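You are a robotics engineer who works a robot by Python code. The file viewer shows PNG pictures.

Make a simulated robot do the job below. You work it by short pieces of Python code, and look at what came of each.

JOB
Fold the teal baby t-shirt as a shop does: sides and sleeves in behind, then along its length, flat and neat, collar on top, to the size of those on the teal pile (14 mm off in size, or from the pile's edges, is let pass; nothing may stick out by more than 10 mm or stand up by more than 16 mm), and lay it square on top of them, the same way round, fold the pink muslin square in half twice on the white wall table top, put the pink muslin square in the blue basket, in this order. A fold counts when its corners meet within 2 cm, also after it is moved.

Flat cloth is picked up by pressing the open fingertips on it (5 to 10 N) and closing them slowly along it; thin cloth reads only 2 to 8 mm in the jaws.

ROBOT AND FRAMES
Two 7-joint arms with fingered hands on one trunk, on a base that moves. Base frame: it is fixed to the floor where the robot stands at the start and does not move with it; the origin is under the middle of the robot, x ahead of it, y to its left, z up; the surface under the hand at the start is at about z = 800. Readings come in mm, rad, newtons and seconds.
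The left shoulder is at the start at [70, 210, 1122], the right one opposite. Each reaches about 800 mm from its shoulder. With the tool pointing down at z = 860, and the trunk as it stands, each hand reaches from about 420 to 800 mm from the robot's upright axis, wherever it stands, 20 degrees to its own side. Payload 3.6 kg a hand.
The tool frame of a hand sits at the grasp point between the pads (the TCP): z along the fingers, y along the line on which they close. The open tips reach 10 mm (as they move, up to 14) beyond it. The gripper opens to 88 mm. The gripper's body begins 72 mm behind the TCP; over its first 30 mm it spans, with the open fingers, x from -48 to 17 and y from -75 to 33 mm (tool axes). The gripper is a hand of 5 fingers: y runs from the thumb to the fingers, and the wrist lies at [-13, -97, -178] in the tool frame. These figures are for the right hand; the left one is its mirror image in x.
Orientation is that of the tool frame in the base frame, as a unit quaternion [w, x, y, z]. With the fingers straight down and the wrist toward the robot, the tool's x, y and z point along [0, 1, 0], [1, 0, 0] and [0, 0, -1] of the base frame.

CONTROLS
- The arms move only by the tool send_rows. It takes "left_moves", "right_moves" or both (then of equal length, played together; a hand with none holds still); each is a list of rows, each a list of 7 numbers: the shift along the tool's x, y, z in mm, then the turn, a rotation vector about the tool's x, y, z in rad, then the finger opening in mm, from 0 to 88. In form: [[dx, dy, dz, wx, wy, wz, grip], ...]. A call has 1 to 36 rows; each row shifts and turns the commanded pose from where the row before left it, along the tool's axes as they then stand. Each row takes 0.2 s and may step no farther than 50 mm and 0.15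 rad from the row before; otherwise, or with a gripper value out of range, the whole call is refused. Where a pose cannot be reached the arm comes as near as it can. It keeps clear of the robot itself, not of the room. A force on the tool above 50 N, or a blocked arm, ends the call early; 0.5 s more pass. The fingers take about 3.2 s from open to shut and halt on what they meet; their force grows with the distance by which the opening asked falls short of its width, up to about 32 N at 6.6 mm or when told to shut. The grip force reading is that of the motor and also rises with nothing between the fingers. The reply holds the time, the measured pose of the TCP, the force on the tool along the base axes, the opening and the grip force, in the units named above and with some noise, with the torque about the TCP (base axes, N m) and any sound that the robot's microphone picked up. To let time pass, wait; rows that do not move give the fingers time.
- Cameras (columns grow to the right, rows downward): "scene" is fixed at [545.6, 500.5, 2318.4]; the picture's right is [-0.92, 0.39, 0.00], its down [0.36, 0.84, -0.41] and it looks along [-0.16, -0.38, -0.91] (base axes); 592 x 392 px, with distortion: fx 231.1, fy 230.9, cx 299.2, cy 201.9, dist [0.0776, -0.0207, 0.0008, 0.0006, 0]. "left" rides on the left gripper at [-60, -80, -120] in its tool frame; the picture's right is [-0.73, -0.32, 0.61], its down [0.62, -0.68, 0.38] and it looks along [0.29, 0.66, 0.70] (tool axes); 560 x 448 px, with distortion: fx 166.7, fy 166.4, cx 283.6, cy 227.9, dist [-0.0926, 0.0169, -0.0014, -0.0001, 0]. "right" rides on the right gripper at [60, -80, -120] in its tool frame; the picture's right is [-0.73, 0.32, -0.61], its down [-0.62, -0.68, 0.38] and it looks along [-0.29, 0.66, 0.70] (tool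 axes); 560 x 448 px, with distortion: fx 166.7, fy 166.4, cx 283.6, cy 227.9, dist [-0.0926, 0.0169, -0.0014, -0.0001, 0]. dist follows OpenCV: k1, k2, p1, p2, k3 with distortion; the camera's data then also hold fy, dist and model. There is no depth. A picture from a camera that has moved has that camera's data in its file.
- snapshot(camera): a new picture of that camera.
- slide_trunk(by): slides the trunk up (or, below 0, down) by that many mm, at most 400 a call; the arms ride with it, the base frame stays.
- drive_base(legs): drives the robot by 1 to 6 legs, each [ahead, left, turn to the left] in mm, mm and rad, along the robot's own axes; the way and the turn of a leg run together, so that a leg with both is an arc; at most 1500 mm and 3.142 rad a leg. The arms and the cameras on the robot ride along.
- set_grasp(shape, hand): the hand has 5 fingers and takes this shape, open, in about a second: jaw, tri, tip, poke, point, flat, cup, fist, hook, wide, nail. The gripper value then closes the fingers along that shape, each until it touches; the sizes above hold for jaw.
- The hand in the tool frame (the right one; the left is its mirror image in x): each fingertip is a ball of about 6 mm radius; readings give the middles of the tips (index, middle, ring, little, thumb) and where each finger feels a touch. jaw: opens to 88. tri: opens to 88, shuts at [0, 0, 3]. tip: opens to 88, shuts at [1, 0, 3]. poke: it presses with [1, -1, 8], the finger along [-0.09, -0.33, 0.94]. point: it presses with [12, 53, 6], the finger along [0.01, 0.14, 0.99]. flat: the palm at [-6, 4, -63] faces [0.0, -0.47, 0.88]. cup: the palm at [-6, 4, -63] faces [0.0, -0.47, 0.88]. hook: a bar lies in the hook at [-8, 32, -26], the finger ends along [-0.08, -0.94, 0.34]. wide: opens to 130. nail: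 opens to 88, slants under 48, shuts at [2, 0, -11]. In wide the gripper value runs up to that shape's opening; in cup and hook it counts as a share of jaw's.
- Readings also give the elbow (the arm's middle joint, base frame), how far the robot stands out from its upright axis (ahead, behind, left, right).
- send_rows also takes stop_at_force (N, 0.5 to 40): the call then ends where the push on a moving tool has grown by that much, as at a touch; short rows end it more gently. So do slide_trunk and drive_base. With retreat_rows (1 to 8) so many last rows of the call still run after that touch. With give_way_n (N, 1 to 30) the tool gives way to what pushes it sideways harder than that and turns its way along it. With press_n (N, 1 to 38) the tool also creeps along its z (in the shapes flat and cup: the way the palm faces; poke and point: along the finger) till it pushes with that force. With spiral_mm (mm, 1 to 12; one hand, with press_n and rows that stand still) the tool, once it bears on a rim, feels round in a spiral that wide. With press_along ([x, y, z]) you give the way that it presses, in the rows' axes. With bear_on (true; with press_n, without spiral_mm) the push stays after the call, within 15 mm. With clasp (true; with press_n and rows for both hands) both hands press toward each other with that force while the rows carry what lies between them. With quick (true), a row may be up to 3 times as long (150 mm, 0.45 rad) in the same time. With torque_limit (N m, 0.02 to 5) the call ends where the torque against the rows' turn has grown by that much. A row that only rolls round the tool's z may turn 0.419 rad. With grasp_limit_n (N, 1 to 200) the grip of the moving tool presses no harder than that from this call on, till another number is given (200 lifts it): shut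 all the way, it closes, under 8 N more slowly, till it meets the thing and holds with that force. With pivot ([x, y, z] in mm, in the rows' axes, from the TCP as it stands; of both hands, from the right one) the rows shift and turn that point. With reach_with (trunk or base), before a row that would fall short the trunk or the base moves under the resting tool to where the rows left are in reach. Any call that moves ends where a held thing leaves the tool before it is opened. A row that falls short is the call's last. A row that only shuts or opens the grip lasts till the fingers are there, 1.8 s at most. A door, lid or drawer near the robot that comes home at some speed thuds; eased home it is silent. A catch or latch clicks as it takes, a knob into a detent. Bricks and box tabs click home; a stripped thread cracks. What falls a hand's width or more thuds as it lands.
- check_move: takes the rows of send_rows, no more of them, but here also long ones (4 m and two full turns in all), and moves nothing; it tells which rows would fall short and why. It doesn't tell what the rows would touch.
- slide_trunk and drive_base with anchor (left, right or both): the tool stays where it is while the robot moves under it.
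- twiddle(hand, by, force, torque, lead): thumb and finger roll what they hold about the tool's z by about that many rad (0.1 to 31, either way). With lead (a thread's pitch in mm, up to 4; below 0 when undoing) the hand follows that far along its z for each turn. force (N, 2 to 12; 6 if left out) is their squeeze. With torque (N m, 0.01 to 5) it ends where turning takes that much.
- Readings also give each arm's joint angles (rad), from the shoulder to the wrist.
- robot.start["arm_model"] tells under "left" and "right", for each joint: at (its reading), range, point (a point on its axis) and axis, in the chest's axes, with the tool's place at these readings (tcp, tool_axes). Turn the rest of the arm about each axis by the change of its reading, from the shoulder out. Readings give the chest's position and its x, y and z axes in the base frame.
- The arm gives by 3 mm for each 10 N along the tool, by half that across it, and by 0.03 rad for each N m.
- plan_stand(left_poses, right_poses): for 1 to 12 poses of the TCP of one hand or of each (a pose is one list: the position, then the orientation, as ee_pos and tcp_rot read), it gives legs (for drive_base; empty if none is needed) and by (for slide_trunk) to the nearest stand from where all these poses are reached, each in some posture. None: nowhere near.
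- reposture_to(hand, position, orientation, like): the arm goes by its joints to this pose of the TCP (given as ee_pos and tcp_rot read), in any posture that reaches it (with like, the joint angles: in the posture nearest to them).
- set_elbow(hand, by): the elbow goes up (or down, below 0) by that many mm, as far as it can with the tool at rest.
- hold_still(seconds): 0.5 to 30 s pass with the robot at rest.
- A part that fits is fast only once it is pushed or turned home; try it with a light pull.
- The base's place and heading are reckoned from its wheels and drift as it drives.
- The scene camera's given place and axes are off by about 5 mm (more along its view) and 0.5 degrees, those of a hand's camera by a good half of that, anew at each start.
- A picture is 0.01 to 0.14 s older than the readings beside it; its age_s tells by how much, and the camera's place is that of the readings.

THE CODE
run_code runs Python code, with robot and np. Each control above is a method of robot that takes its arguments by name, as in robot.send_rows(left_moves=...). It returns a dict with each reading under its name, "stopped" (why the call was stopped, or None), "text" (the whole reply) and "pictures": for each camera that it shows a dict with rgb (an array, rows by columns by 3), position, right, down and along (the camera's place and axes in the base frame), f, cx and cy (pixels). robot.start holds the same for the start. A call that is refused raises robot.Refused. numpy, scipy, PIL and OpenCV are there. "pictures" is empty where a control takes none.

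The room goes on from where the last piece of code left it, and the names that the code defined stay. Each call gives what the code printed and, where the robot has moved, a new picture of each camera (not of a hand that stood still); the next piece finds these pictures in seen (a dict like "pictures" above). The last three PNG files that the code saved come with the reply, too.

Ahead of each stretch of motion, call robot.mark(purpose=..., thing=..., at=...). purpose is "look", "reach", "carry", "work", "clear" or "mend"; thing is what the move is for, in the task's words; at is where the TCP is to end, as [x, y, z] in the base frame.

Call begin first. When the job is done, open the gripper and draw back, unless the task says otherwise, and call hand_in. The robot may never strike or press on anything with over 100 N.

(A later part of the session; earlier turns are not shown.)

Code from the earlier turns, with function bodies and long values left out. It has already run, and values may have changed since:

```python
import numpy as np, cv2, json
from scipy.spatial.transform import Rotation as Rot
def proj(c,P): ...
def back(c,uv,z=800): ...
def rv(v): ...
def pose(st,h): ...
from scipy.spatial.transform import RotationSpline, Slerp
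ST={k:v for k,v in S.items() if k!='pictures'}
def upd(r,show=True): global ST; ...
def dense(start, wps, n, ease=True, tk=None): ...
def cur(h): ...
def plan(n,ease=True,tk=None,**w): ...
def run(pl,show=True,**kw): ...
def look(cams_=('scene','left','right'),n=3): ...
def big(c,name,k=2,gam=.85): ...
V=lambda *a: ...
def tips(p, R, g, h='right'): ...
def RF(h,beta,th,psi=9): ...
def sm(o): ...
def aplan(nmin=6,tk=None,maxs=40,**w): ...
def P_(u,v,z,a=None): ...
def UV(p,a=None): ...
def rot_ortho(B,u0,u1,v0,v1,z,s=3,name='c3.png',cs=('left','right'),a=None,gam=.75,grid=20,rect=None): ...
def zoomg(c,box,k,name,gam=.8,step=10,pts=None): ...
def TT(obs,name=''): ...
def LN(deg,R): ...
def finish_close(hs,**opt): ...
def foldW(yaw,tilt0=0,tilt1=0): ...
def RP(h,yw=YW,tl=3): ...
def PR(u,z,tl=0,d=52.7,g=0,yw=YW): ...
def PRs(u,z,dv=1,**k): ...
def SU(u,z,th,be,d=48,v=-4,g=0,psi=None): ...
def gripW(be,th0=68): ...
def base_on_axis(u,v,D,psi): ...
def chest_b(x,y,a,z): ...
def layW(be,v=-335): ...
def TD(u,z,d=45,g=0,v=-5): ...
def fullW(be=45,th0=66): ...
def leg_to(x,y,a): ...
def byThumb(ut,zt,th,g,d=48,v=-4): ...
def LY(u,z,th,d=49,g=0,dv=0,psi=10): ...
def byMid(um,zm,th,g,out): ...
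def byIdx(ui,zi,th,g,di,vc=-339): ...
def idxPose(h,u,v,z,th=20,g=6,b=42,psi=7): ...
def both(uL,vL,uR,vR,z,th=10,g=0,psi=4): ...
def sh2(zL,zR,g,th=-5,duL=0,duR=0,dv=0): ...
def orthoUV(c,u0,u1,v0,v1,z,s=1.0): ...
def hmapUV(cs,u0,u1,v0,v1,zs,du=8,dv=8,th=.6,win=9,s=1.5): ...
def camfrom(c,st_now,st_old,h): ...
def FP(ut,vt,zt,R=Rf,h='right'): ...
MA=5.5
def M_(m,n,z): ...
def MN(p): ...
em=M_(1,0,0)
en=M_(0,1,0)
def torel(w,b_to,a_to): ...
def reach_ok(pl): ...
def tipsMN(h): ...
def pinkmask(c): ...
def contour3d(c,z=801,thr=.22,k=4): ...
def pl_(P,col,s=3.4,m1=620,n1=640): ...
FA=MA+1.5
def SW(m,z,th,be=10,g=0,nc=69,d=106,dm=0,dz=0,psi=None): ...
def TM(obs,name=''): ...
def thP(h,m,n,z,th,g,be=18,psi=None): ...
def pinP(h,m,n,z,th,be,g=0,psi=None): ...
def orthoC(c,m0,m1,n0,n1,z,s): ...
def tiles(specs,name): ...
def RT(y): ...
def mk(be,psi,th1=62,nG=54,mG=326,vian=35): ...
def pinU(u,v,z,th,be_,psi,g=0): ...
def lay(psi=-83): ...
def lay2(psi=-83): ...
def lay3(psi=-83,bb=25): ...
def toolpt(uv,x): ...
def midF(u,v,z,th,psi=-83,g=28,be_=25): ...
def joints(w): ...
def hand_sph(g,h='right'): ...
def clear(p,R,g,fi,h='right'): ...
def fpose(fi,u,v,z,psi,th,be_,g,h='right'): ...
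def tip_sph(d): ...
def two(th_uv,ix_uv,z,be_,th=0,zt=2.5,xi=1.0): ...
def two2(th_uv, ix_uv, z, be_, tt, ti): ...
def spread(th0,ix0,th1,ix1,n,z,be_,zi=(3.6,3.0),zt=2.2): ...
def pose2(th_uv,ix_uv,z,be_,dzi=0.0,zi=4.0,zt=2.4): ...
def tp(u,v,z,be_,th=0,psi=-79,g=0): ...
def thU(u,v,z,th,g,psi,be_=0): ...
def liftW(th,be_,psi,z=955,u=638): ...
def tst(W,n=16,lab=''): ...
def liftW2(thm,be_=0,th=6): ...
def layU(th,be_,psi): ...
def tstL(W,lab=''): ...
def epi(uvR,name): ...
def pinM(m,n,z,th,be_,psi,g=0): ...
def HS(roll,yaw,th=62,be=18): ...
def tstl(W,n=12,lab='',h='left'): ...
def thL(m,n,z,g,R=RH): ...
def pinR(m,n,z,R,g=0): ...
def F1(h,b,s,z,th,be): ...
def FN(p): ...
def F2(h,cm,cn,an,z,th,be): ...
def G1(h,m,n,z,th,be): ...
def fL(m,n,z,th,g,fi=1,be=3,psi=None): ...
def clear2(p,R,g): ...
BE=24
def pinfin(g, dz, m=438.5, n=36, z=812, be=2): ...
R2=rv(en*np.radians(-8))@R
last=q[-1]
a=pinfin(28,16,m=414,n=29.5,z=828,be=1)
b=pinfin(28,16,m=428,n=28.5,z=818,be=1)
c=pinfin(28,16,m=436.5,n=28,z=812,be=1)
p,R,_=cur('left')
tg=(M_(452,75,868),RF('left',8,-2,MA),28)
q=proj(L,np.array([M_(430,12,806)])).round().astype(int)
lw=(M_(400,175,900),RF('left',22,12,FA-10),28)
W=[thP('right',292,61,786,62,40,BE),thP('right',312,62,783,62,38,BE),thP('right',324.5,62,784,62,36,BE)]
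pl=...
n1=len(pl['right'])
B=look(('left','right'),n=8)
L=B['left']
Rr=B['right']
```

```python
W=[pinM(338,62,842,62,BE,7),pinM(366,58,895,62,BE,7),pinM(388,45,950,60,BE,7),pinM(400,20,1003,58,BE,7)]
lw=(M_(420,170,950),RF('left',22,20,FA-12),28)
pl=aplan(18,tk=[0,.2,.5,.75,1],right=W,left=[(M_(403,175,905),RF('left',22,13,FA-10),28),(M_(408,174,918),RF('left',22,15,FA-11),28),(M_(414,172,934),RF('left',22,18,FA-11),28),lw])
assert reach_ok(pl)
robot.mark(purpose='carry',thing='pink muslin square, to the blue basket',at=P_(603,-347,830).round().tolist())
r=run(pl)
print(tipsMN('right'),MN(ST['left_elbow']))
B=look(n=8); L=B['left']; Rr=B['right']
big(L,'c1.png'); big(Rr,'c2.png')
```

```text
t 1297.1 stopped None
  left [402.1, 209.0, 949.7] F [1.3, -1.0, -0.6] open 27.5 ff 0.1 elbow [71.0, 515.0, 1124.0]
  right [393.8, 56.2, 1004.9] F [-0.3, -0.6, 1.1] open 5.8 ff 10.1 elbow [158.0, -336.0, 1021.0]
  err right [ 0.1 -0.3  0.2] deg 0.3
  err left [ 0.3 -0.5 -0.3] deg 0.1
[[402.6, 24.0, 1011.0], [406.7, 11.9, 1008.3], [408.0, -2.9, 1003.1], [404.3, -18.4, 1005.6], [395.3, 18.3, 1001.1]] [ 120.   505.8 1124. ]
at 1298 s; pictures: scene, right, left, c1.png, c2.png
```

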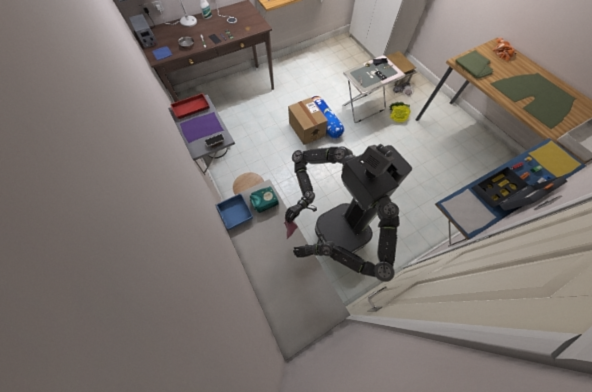

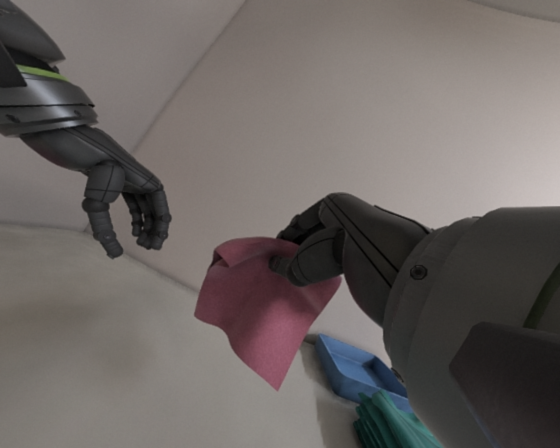

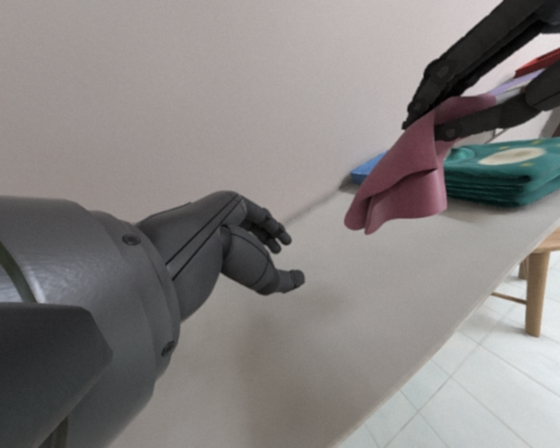

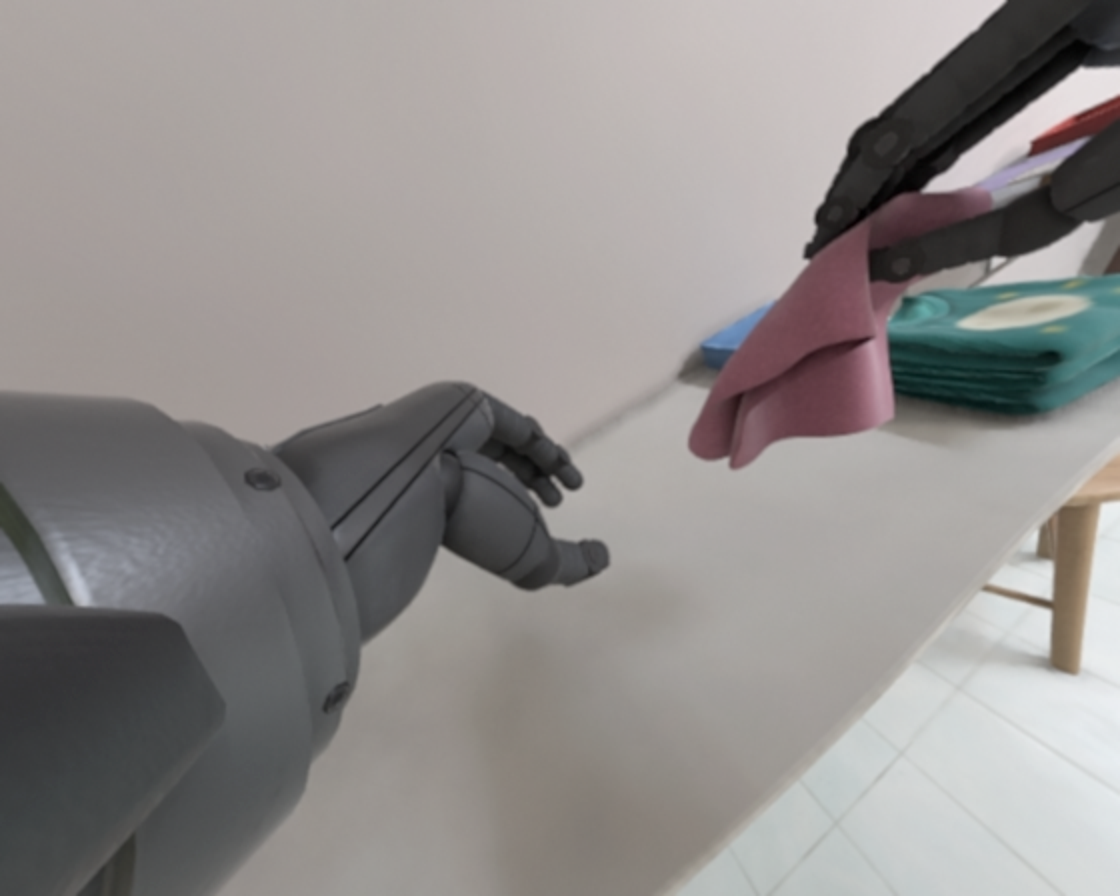

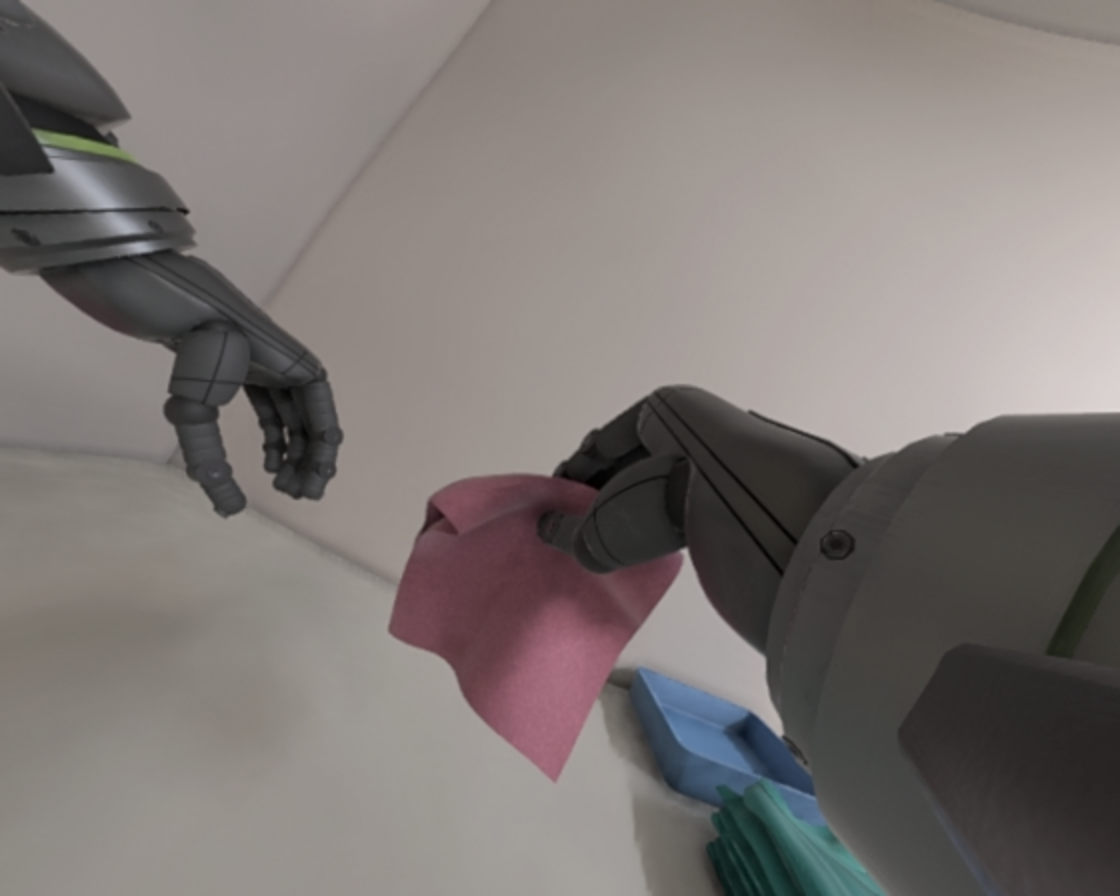

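```python
zoomg(L,(330,80,510,250),6,'c1.png',step=10); zoomg(Rr,(180,225,360,400),6,'c2.png',step=10)
print(MN(L['position']),MN(Rr['position']))
def epi(c1,uv,c2,z0,z1):
    P=np.array([back(c1,np.array(uv,float),z)[0] for z in np.arange(z0,z1,10.)]); q=proj(c2,P)
    print(uv,[(MN(a).round().astype(int).tolist(),b.round().astype(int).tolist()) for a,b in zip(P,q)])
epi(Rr,(278,390),L,870,940); epi(Rr,(195,315),L,890,960); epi(Rr,(228,330),L,880,950); epi(Rr,(341,279),L,970,1010)
```

```text
[ 299.   181.9 1046.1] [ 242.4   20.  1007.4]
(278, 390) [([439, -42, 870], [418, 212]), ([424, -38, 880], [426, 211]), ([410, -33, 890], [436, 209]), ([396, -29, 900], [446, 207]), ([381, -24, 910], [459, 204]), ([367, -20, 920], [475, 201]), ([353, -15, 930], [495, 197])]
(195, 315) [([470, 87, 890], [338, 238]), ([451, 81, 900], [349, 236]), ([431, 75, 910], [362, 233]), ([412, 70, 920], [378, 230]), ([392, 64, 930], [397, 227]), ([373, 58, 940], [421, 222]), ([354, 53, 950], [453, 216])]
(228, 330) [([493, 41, 880], [352, 222]), ([473, 39, 890], [361, 221]), ([454, 38, 900], [371, 219]), ([434, 36, 910], [383, 217]), ([414, 34, 920], [398, 214]), ([395, 33, 930], [416, 210]), ([375, 31, 940], [438, 206])]
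(341, 279) [([-1380, 674, 970], [-10000, -10000]), ([-946, 499, 980], [-10000, -10000]), ([-512, 324, 990], [-10000, -10000]), ([-78, 149, 1000], [-10000, -10000])]
at 1298 s; pictures: c1.png, c2.png
```

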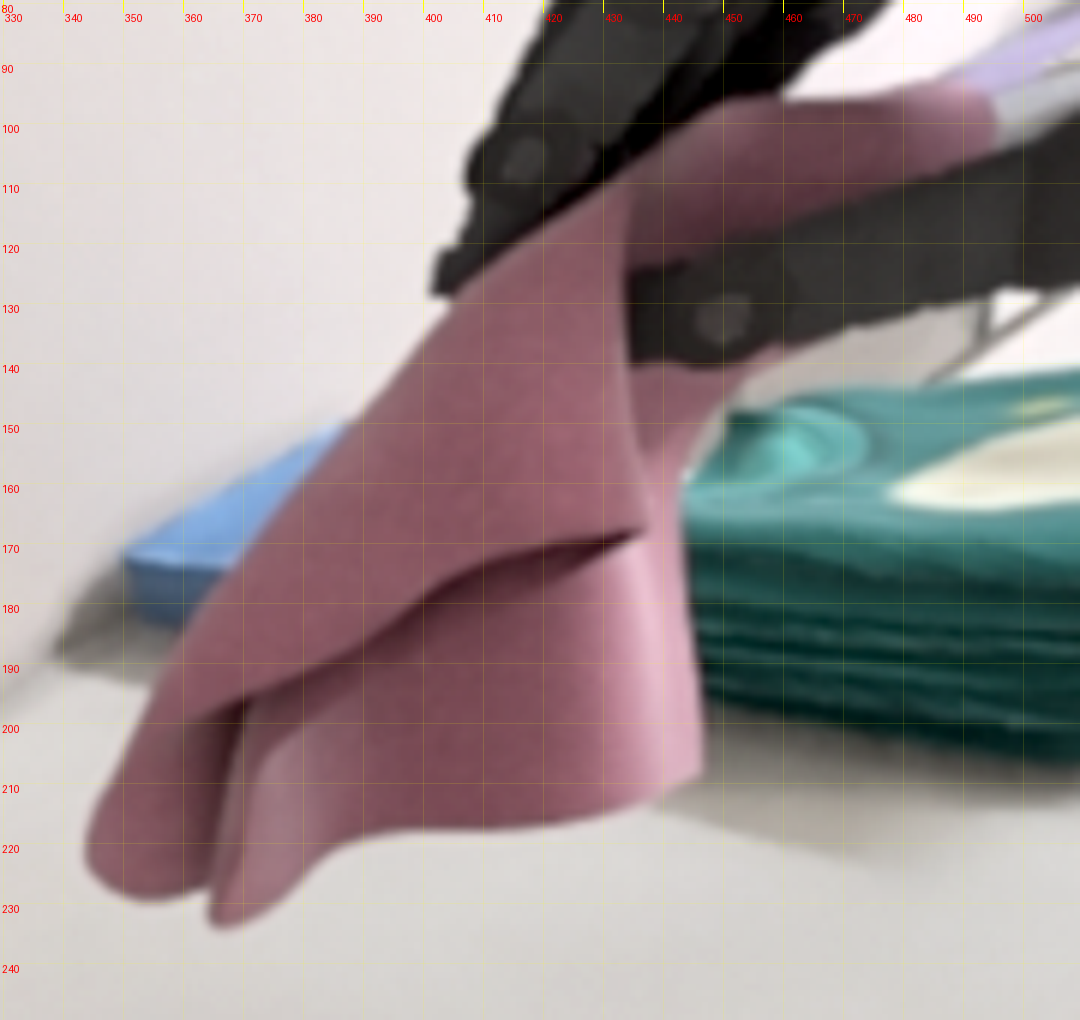

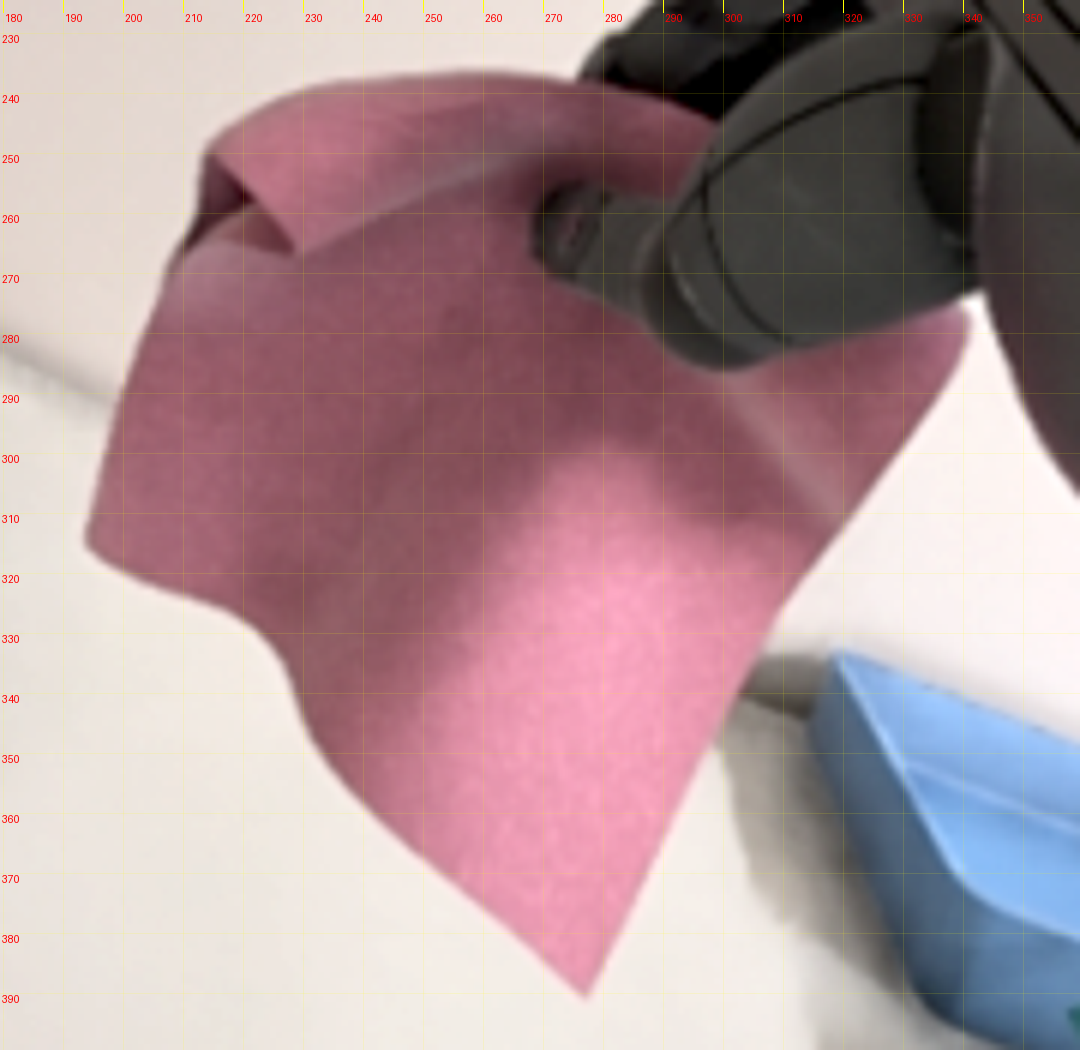

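```python
leg=leg_to(8,-70,0.118); print(leg)
r=robot.drive_base(legs=[leg]); upd(r)
print(ST['robot x, y, heading'],UV(pose(ST,'right')[0]),UV(pose(ST,'left')[0]),MN(ST['left_elbow']),MN(ST['right_elbow']))
B=look(n=8); L=B['left']; Rr=B['right']
rot_ortho(B,500,780,-490,-200,844,s=2,name='c3.png',cs=('left','right','scene'))
big(L,'c1.png')
```

```text
[131.85823863716053, -127.91268468570904, 0.0]
t 1300.2 stopped None
  left [551.4, 97.3, 949.8] F [1.5, -0.9, -0.6] open 27.5 ff 0.0 elbow [220.0, 403.0, 1123.0]
  right [543.3, -55.7, 1005.0] F [-0.3, -0.5, 1.1] open 5.8 ff 10.6 elbow [308.0, -448.0, 1021.0]
[8.5, -68.5, 0.121] [ 522.7 -158.3 1005. ] [559.8  -9.7 949.8] [ 257.6  380.1 1123. ] [ 263.6 -475.5 1021. ]
at 1301 s; pictures: scene, right, left, c3.png, c1.png
```

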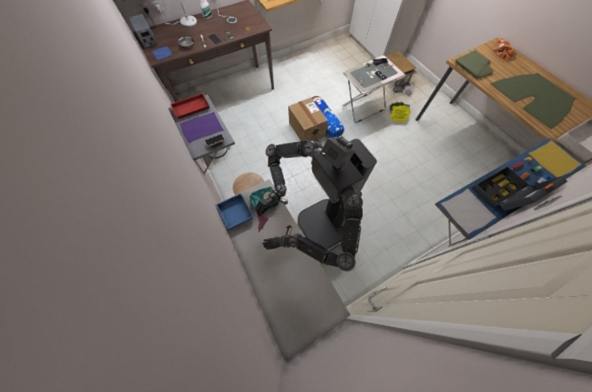

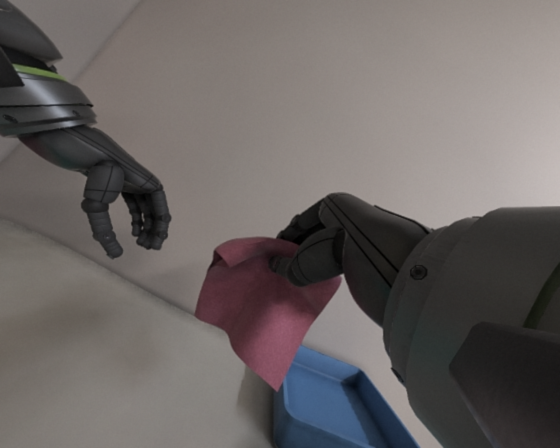

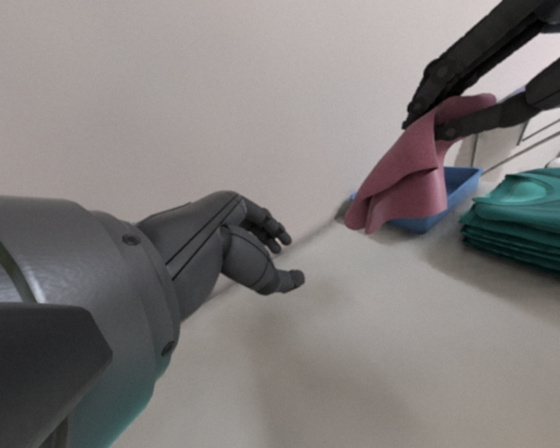

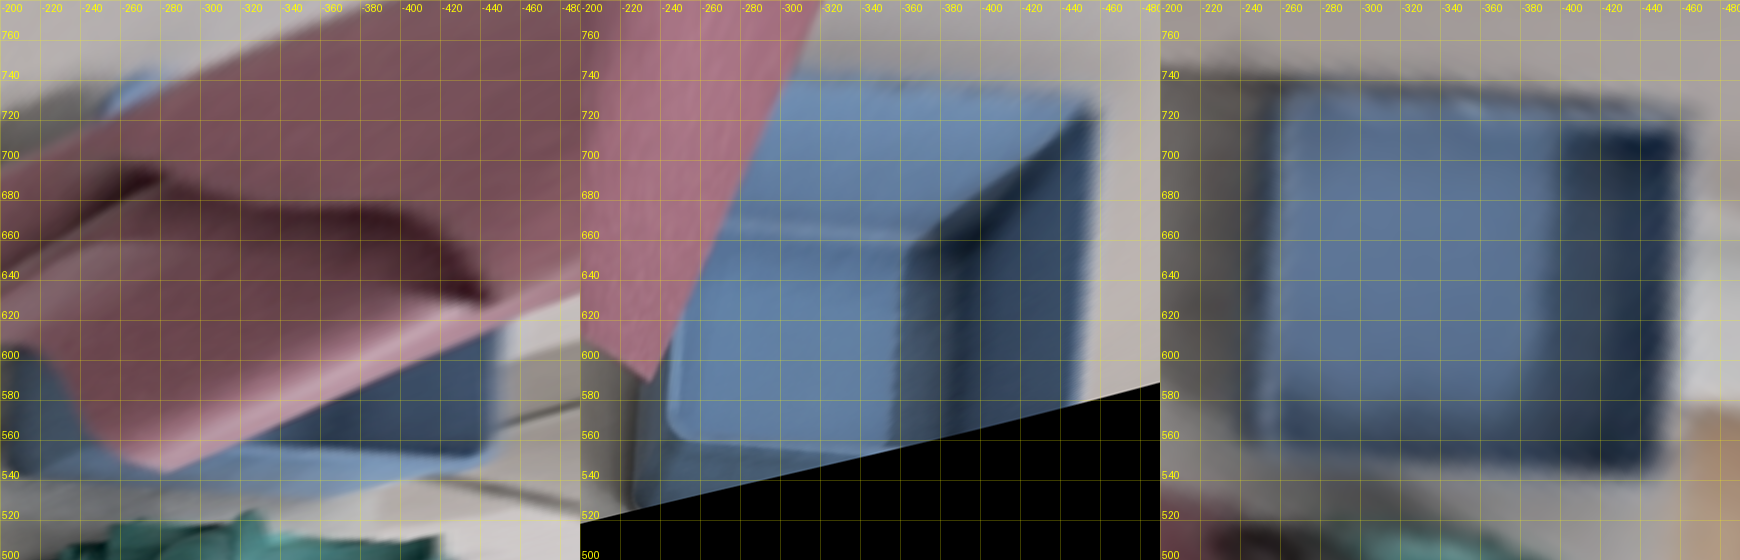

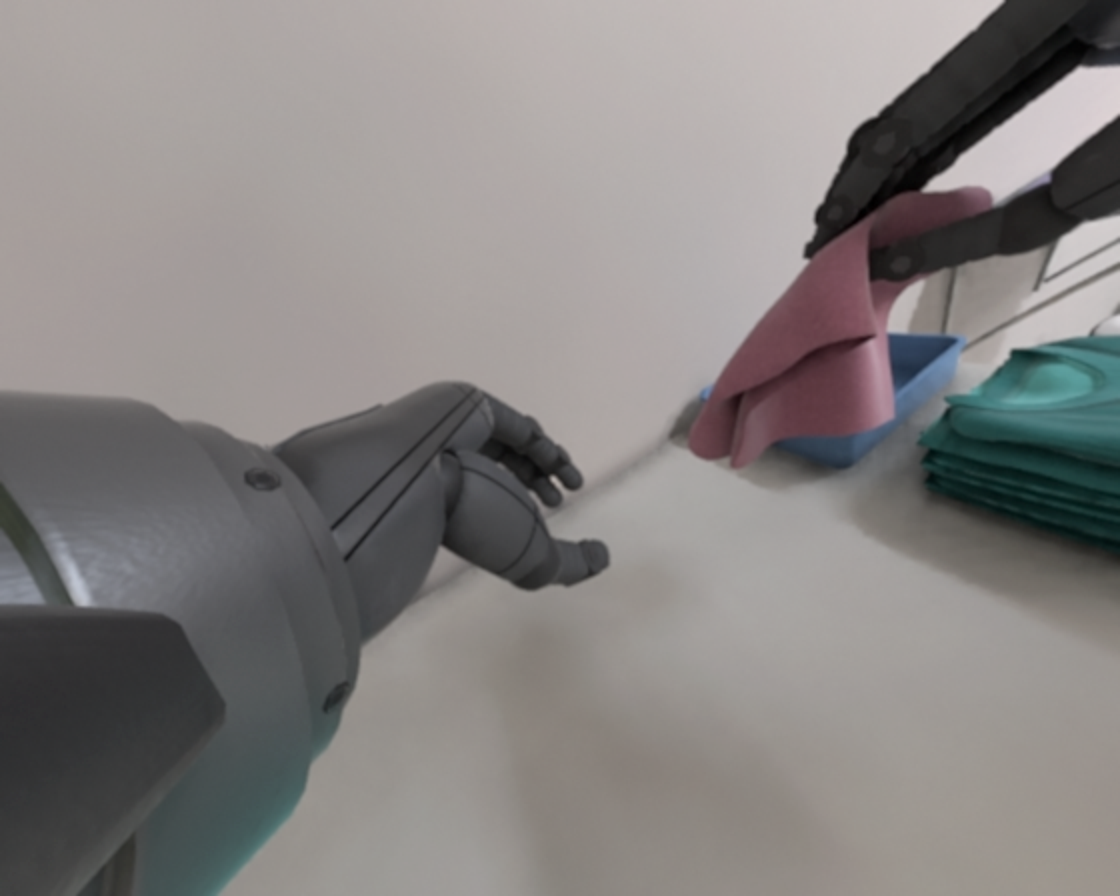

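```python
lo=(P_(668,-196,905),RF('left',6,12,2),28)
Wr=[pinU(610,-262,992,52,BE,11),pinU(672,-348,962,44,BE,14)]
Wl=[(P_(620,-100,940),RF('left',14,17,0),28),lo]
pl=aplan(18,tk=[0,.55,1],right=Wr,left=Wl)
print([int(np.linalg.norm(a[0]+a[1]@V(-60,-80,-120)-b[0]-b[1]@V(60,-80,-120))) for a,b in zip(pl['left'],pl['right'])])
print([int(np.linalg.norm(a[0]-b[0])) for a,b in zip(pl['left'],pl['right'])])
print(UV(lo[0]+lo[1]@V(-60,-80,-120)),UV(Wr[-1][0]+Wr[-1][1]@V(60,-80,-120)))
assert reach_ok(pl)
r=run(pl)
B=look(n=8); L=B['left']; Rr=B['right']
big(L,'c1.png'); big(Rr,'c2.png')
```

```text
[175, 175, 174, 174, 173, 171, 169, 166, 163, 158, 154, 148, 143, 139, 136, 133, 132, 131]
[163, 164, 165, 166, 167, 169, 170, 171, 172, 172, 171, 170, 169, 167, 166, 165, 165, 164]
[ 557.5 -226.2 1011.2] [ 519.1 -351.4 1005.1]
t 1306.4 stopped None
  left [693.0, -65.0, 904.8] F [0.9, -0.2, 0.8] open 27.5 ff 0.0 elbow [357.0, 170.0, 1114.0]
  right [724.6, -214.7, 964.8] F [-0.3, 0.4, 1.3] open 5.4 ff 10.1 elbow [309.0, -469.0, 1052.0]
  err right [0.4 0.6 0.5] deg 0.3
  err left [-0.1 -0.1 -0.2] deg 0.3
at 1307 s; pictures: scene, right, left, c1.png, c2.png
```

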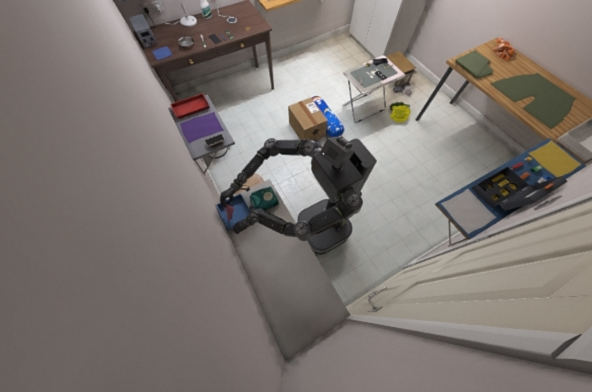

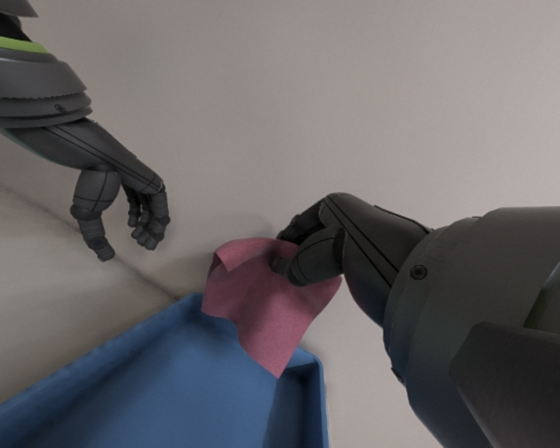

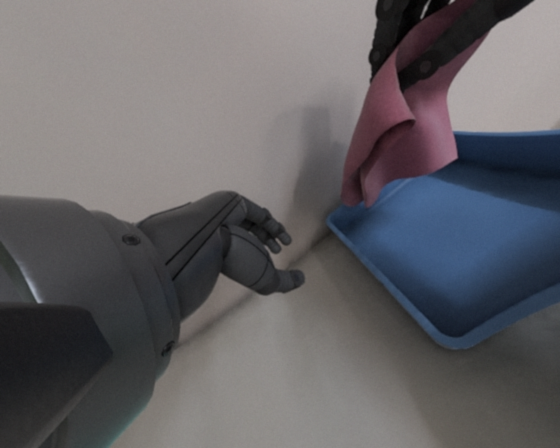

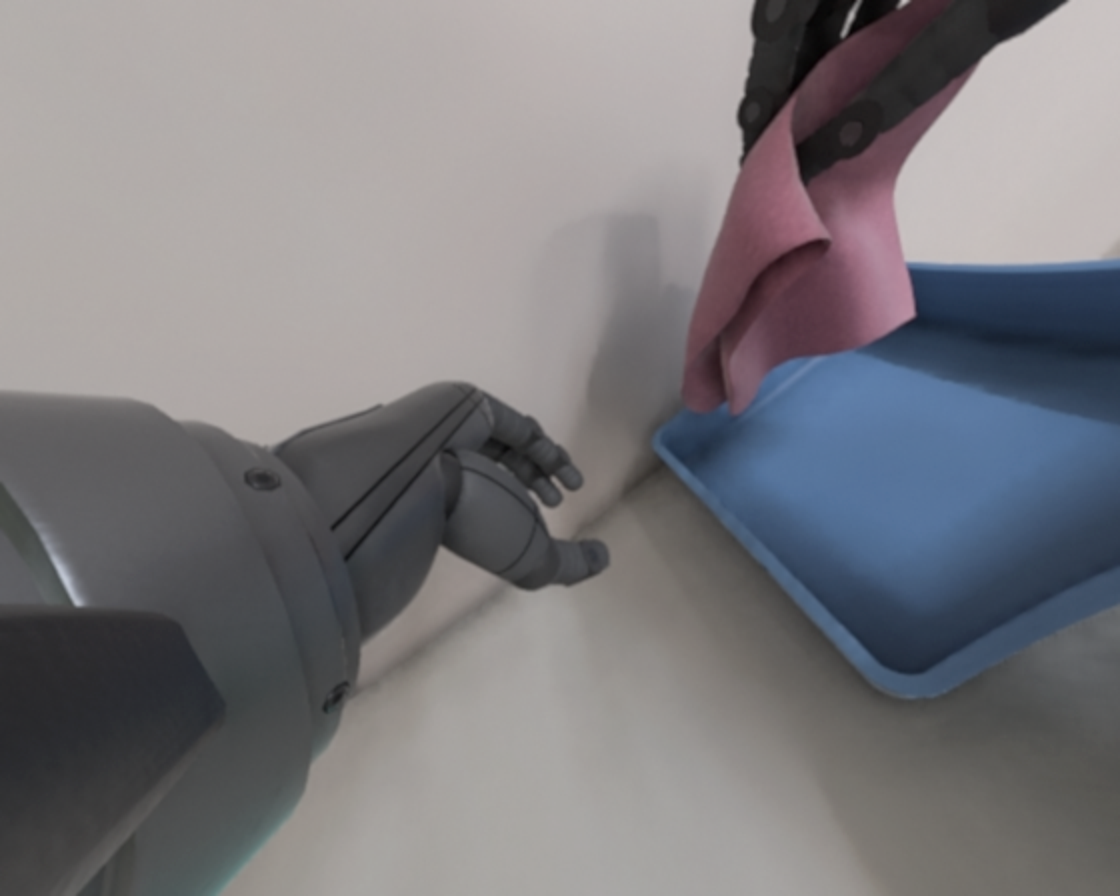

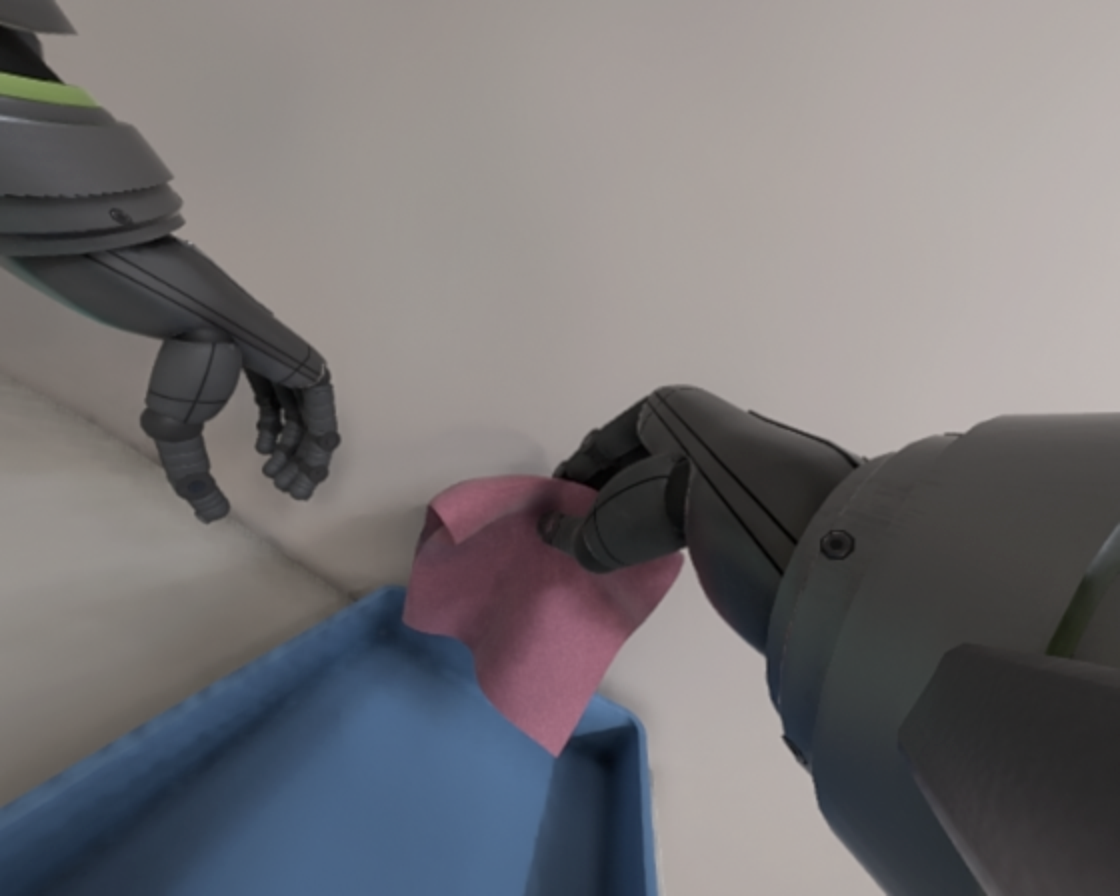

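```python
TT([(L,(457.5,158)),(Rr,(279,378))],'C'); TT([(L,(368,207)),(Rr,(202,311))],'tube low'); TT([(L,(414.5,122)),(Rr,(227,272))],'spine left')
TT([(L,(328,220)),(Rr,(196,294))],'far-left rim corner')
def epiU(c1,uv,c2,z0,z1):
    P=np.array([back(c1,np.array(uv,float),z)[0] for z in np.arange(z0,z1,8.)]); q=proj(c2,P)
    print(uv,[(UV(a).round().astype(int).tolist(),b.round().astype(int).tolist()) for a,b in zip(P,q)])
epiU(L,(347,204),Rr,850,890); epiU(L,(400,179),Rr,850,890); epiU(L,(430,173),Rr,850,890); epiU(L,(448,95),Rr,880,940)
rot_ortho(B,520,760,-480,-220,844,s=2.5,name='c3.png',cs=('left','right'))
print(UV(pose(ST,'right')[0]+pose(ST,'right')[1]@V(0,0,3.5)))
```

```text
C [ 661. -398.  857.] [[-0.5, -0.7], [-0.5, 1.0]]
tube low [ 684. -295.  867.] [[-0.2, -0.4], [-0.3, 0.4]]
spine left [ 636. -319.  948.] [[0.3, 0.5], [0.3, -0.4]]
far-left rim corner [ 735. -260.  845.] [[-0.1, -0.2], [-0.1, 0.1]]
(347, 204) [([728, -293, 850], [214, 304]), ([719, -289, 858], [211, 301]), ([710, -286, 866], [207, 298]), ([702, -282, 874], [203, 294]), ([693, -279, 882], [198, 290])]
(400, 179) [([698, -356, 850], [248, 340]), ([691, -349, 858], [244, 336]), ([684, -343, 866], [239, 332]), ([677, -336, 874], [234, 328]), ([669, -330, 882], [228, 323])]
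(430, 173) [([674, -376, 850], [258, 363]), ([668, -368, 858], [253, 359]), ([662, -360, 866], [248, 354]), ([657, -353, 874], [241, 349]), ([651, -345, 882], [235, 343])]
(448, 95) [([721, -478, 880], [347, 348]), ([711, -462, 888], [341, 344]), ([701, -446, 896], [335, 340]), ([691, -431, 904], [327, 335]), ([681, -415, 912], [318, 329]), ([670, -400, 920], [308, 322]), ([660, -384, 928], [296, 314]), ([650, -368, 936], [283, 305])]
[ 672.5 -347.5  962.5]
at 1307 s; pictures: c3.png
```

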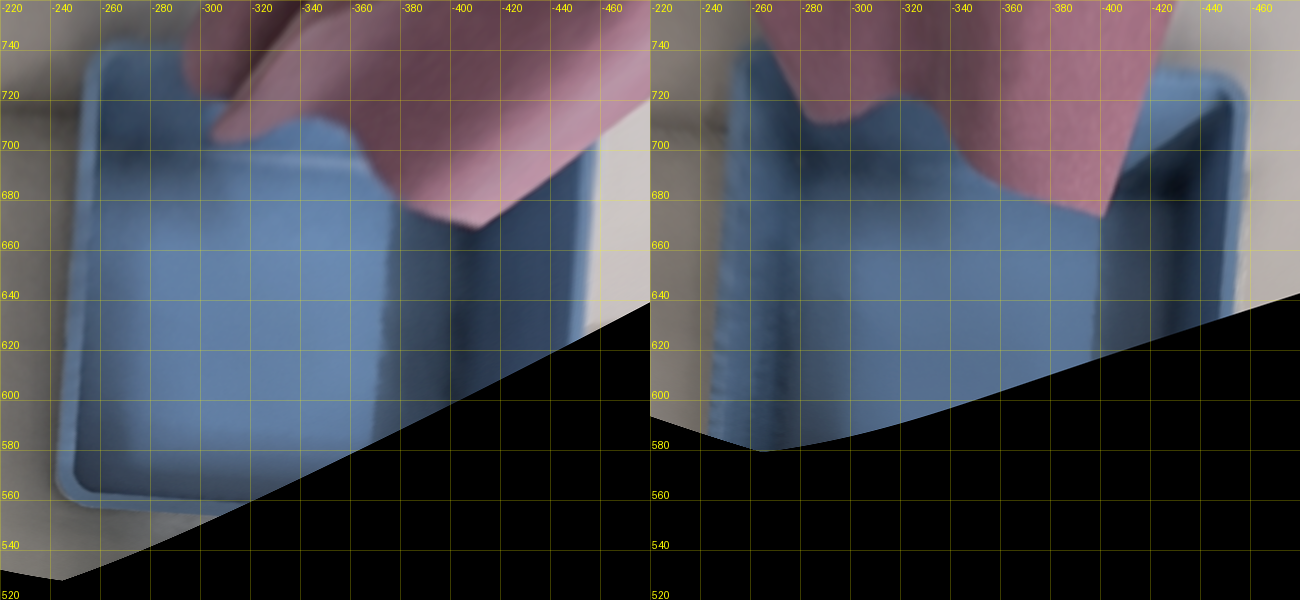

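```python
P1=[(688,-349,936,51,21),(691,-349,916,52,21),(682,-347,908.5,50,20),(666,-343,901,47,17),(648,-342,888,41,13)]
W=[pinU(u,v,z,th,BE,ps) for u,v,z,th,ps in P1]
def lowpile(p,R):
    pts=np.array([[60,-80,-120,24],[-13,-97,-178,46],[-15,-60,-85,20],[-13,-130,-240,46]],float); Q=UV(p+pts[:,:3]@R.T)
    return (np.hypot(np.maximum(Q[:,0]-527,0),np.maximum(Q[:,2]-871,0))-pts[:,3]).min().round()
P2=[(630,-344,869,30,10),(614,-347,847,18,8),(604,-348,830,8,7)]
W2=[pinU(u,v,z,th,BE,ps) for u,v,z,th,ps in P2]
print([(lowpile(*w[:2]),clear2(*w)) for w in W+W2])
tst(W+W2,30,'all')
pl=aplan(20,tk=np.cumsum([0,26,17,14,20,26]),right=W); assert reach_ok(pl)
r=run(pl)
B=look(('left','right'),n=8); L=B['left']; Rr=B['right']
zoomg(L,(330,60,560,290),4,'c1.png'); zoomg(Rr,(160,200,380,400),5,'c2.png')
```

```text
[(np.float64(45.0), (103, 97, 924)), (np.float64(21.0), (87, 87, 904)), (np.float64(20.0), (77, 76, 897)), (np.float64(23.0), (64, 60, 891)), (np.float64(24.0), (52, 42, 879)), (np.float64(15.0), (42, 29, 861)), (np.float64(9.0), (27, 17, 837)), (np.float64(5.0), (15, 12, 818))]
all 30 OK
t 1311.0 stopped None
  left [693.6, -65.4, 904.8] F [0.6, 0.0, 0.7] open 27.5 ff 0.0 elbow [357.0, 168.0, 1115.0]
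  right [700.3, -213.7, 890.3] F [-0.6, 0.2, 1.0] open 5.4 ff 9.9 elbow [285.0, -459.0, 1006.0]
  err right [ 0.7  0.2 -0.1] deg 0.3
at 1311 s; pictures: scene, right, c1.png, c2.png
```

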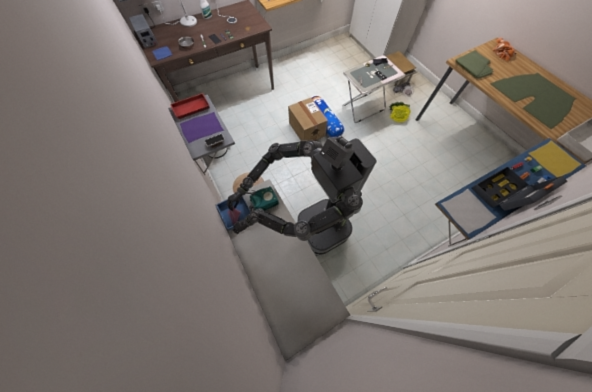

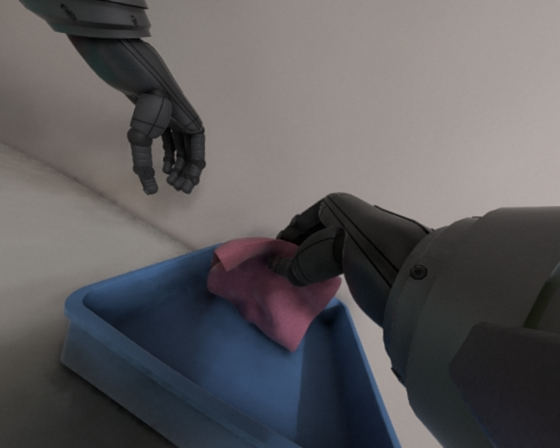

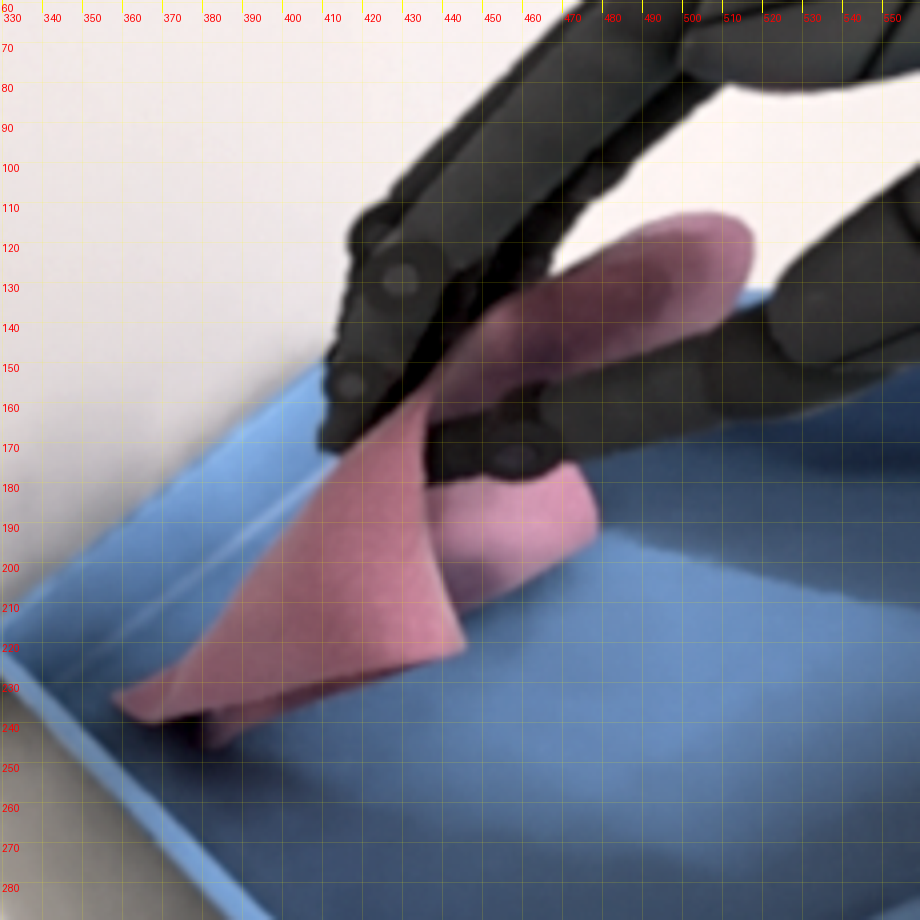

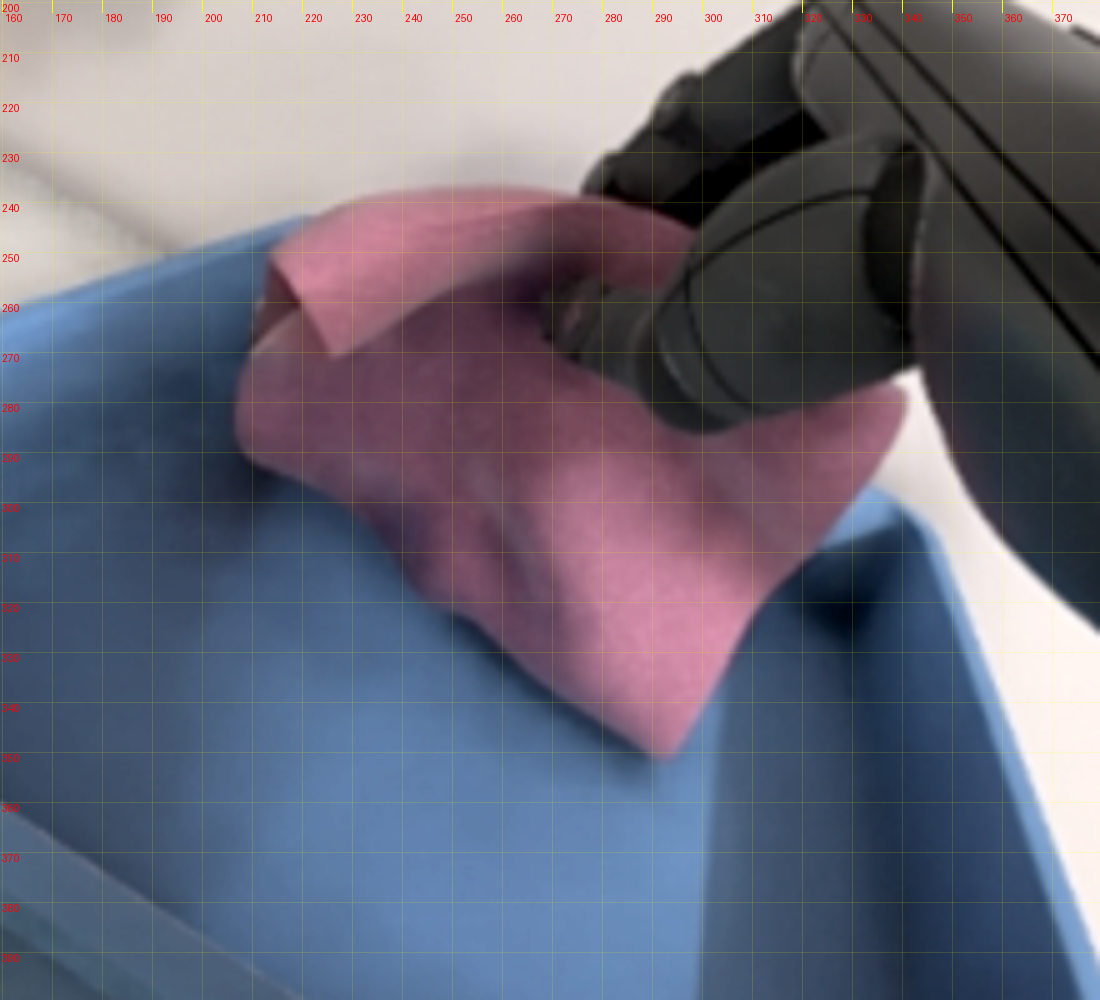

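```python
P2=[(631,-344,869,29,10),(616,-347,848,16,8),(606,-348,832,5,7)]
W2=[pinU(u,v,z,th,BE,ps) for u,v,z,th,ps in P2]
print([(lowpile(*w[:2]),clear2(*w)) for w in W2])
pl=aplan(14,right=W2); assert reach_ok(pl)
r=run(pl)
B=look(n=10); L=B['left']; Rr=B['right']
rot_ortho(B,540,750,-460,-240,808,s=2.6,name='c3.png',cs=('left','right','scene'))
zoomg(L,(330,100,560,330),4,'c1.png'); big(Rr,'c2.png')
```

```text
[(np.float64(17.0), (44, 31, 861)), (np.float64(13.0), (30, 22, 838)), (np.float64(12.0), (20, 18, 820))]
t 1314.2 stopped None
  left [693.6, -65.4, 904.8] F [0.6, 0.1, 0.6] open 27.5 ff 0.0 elbow [357.0, 168.0, 1115.0]
  right [661.5, -227.5, 835.3] F [-0.4, 0.6, 1.6] open 5.4 ff 9.9 elbow [365.0, -436.0, 1175.0]
  err right [ 0.3 -0.1  0.1] deg 0.6
at 1314 s; pictures: scene, right, c3.png, c1.png, c2.png
```

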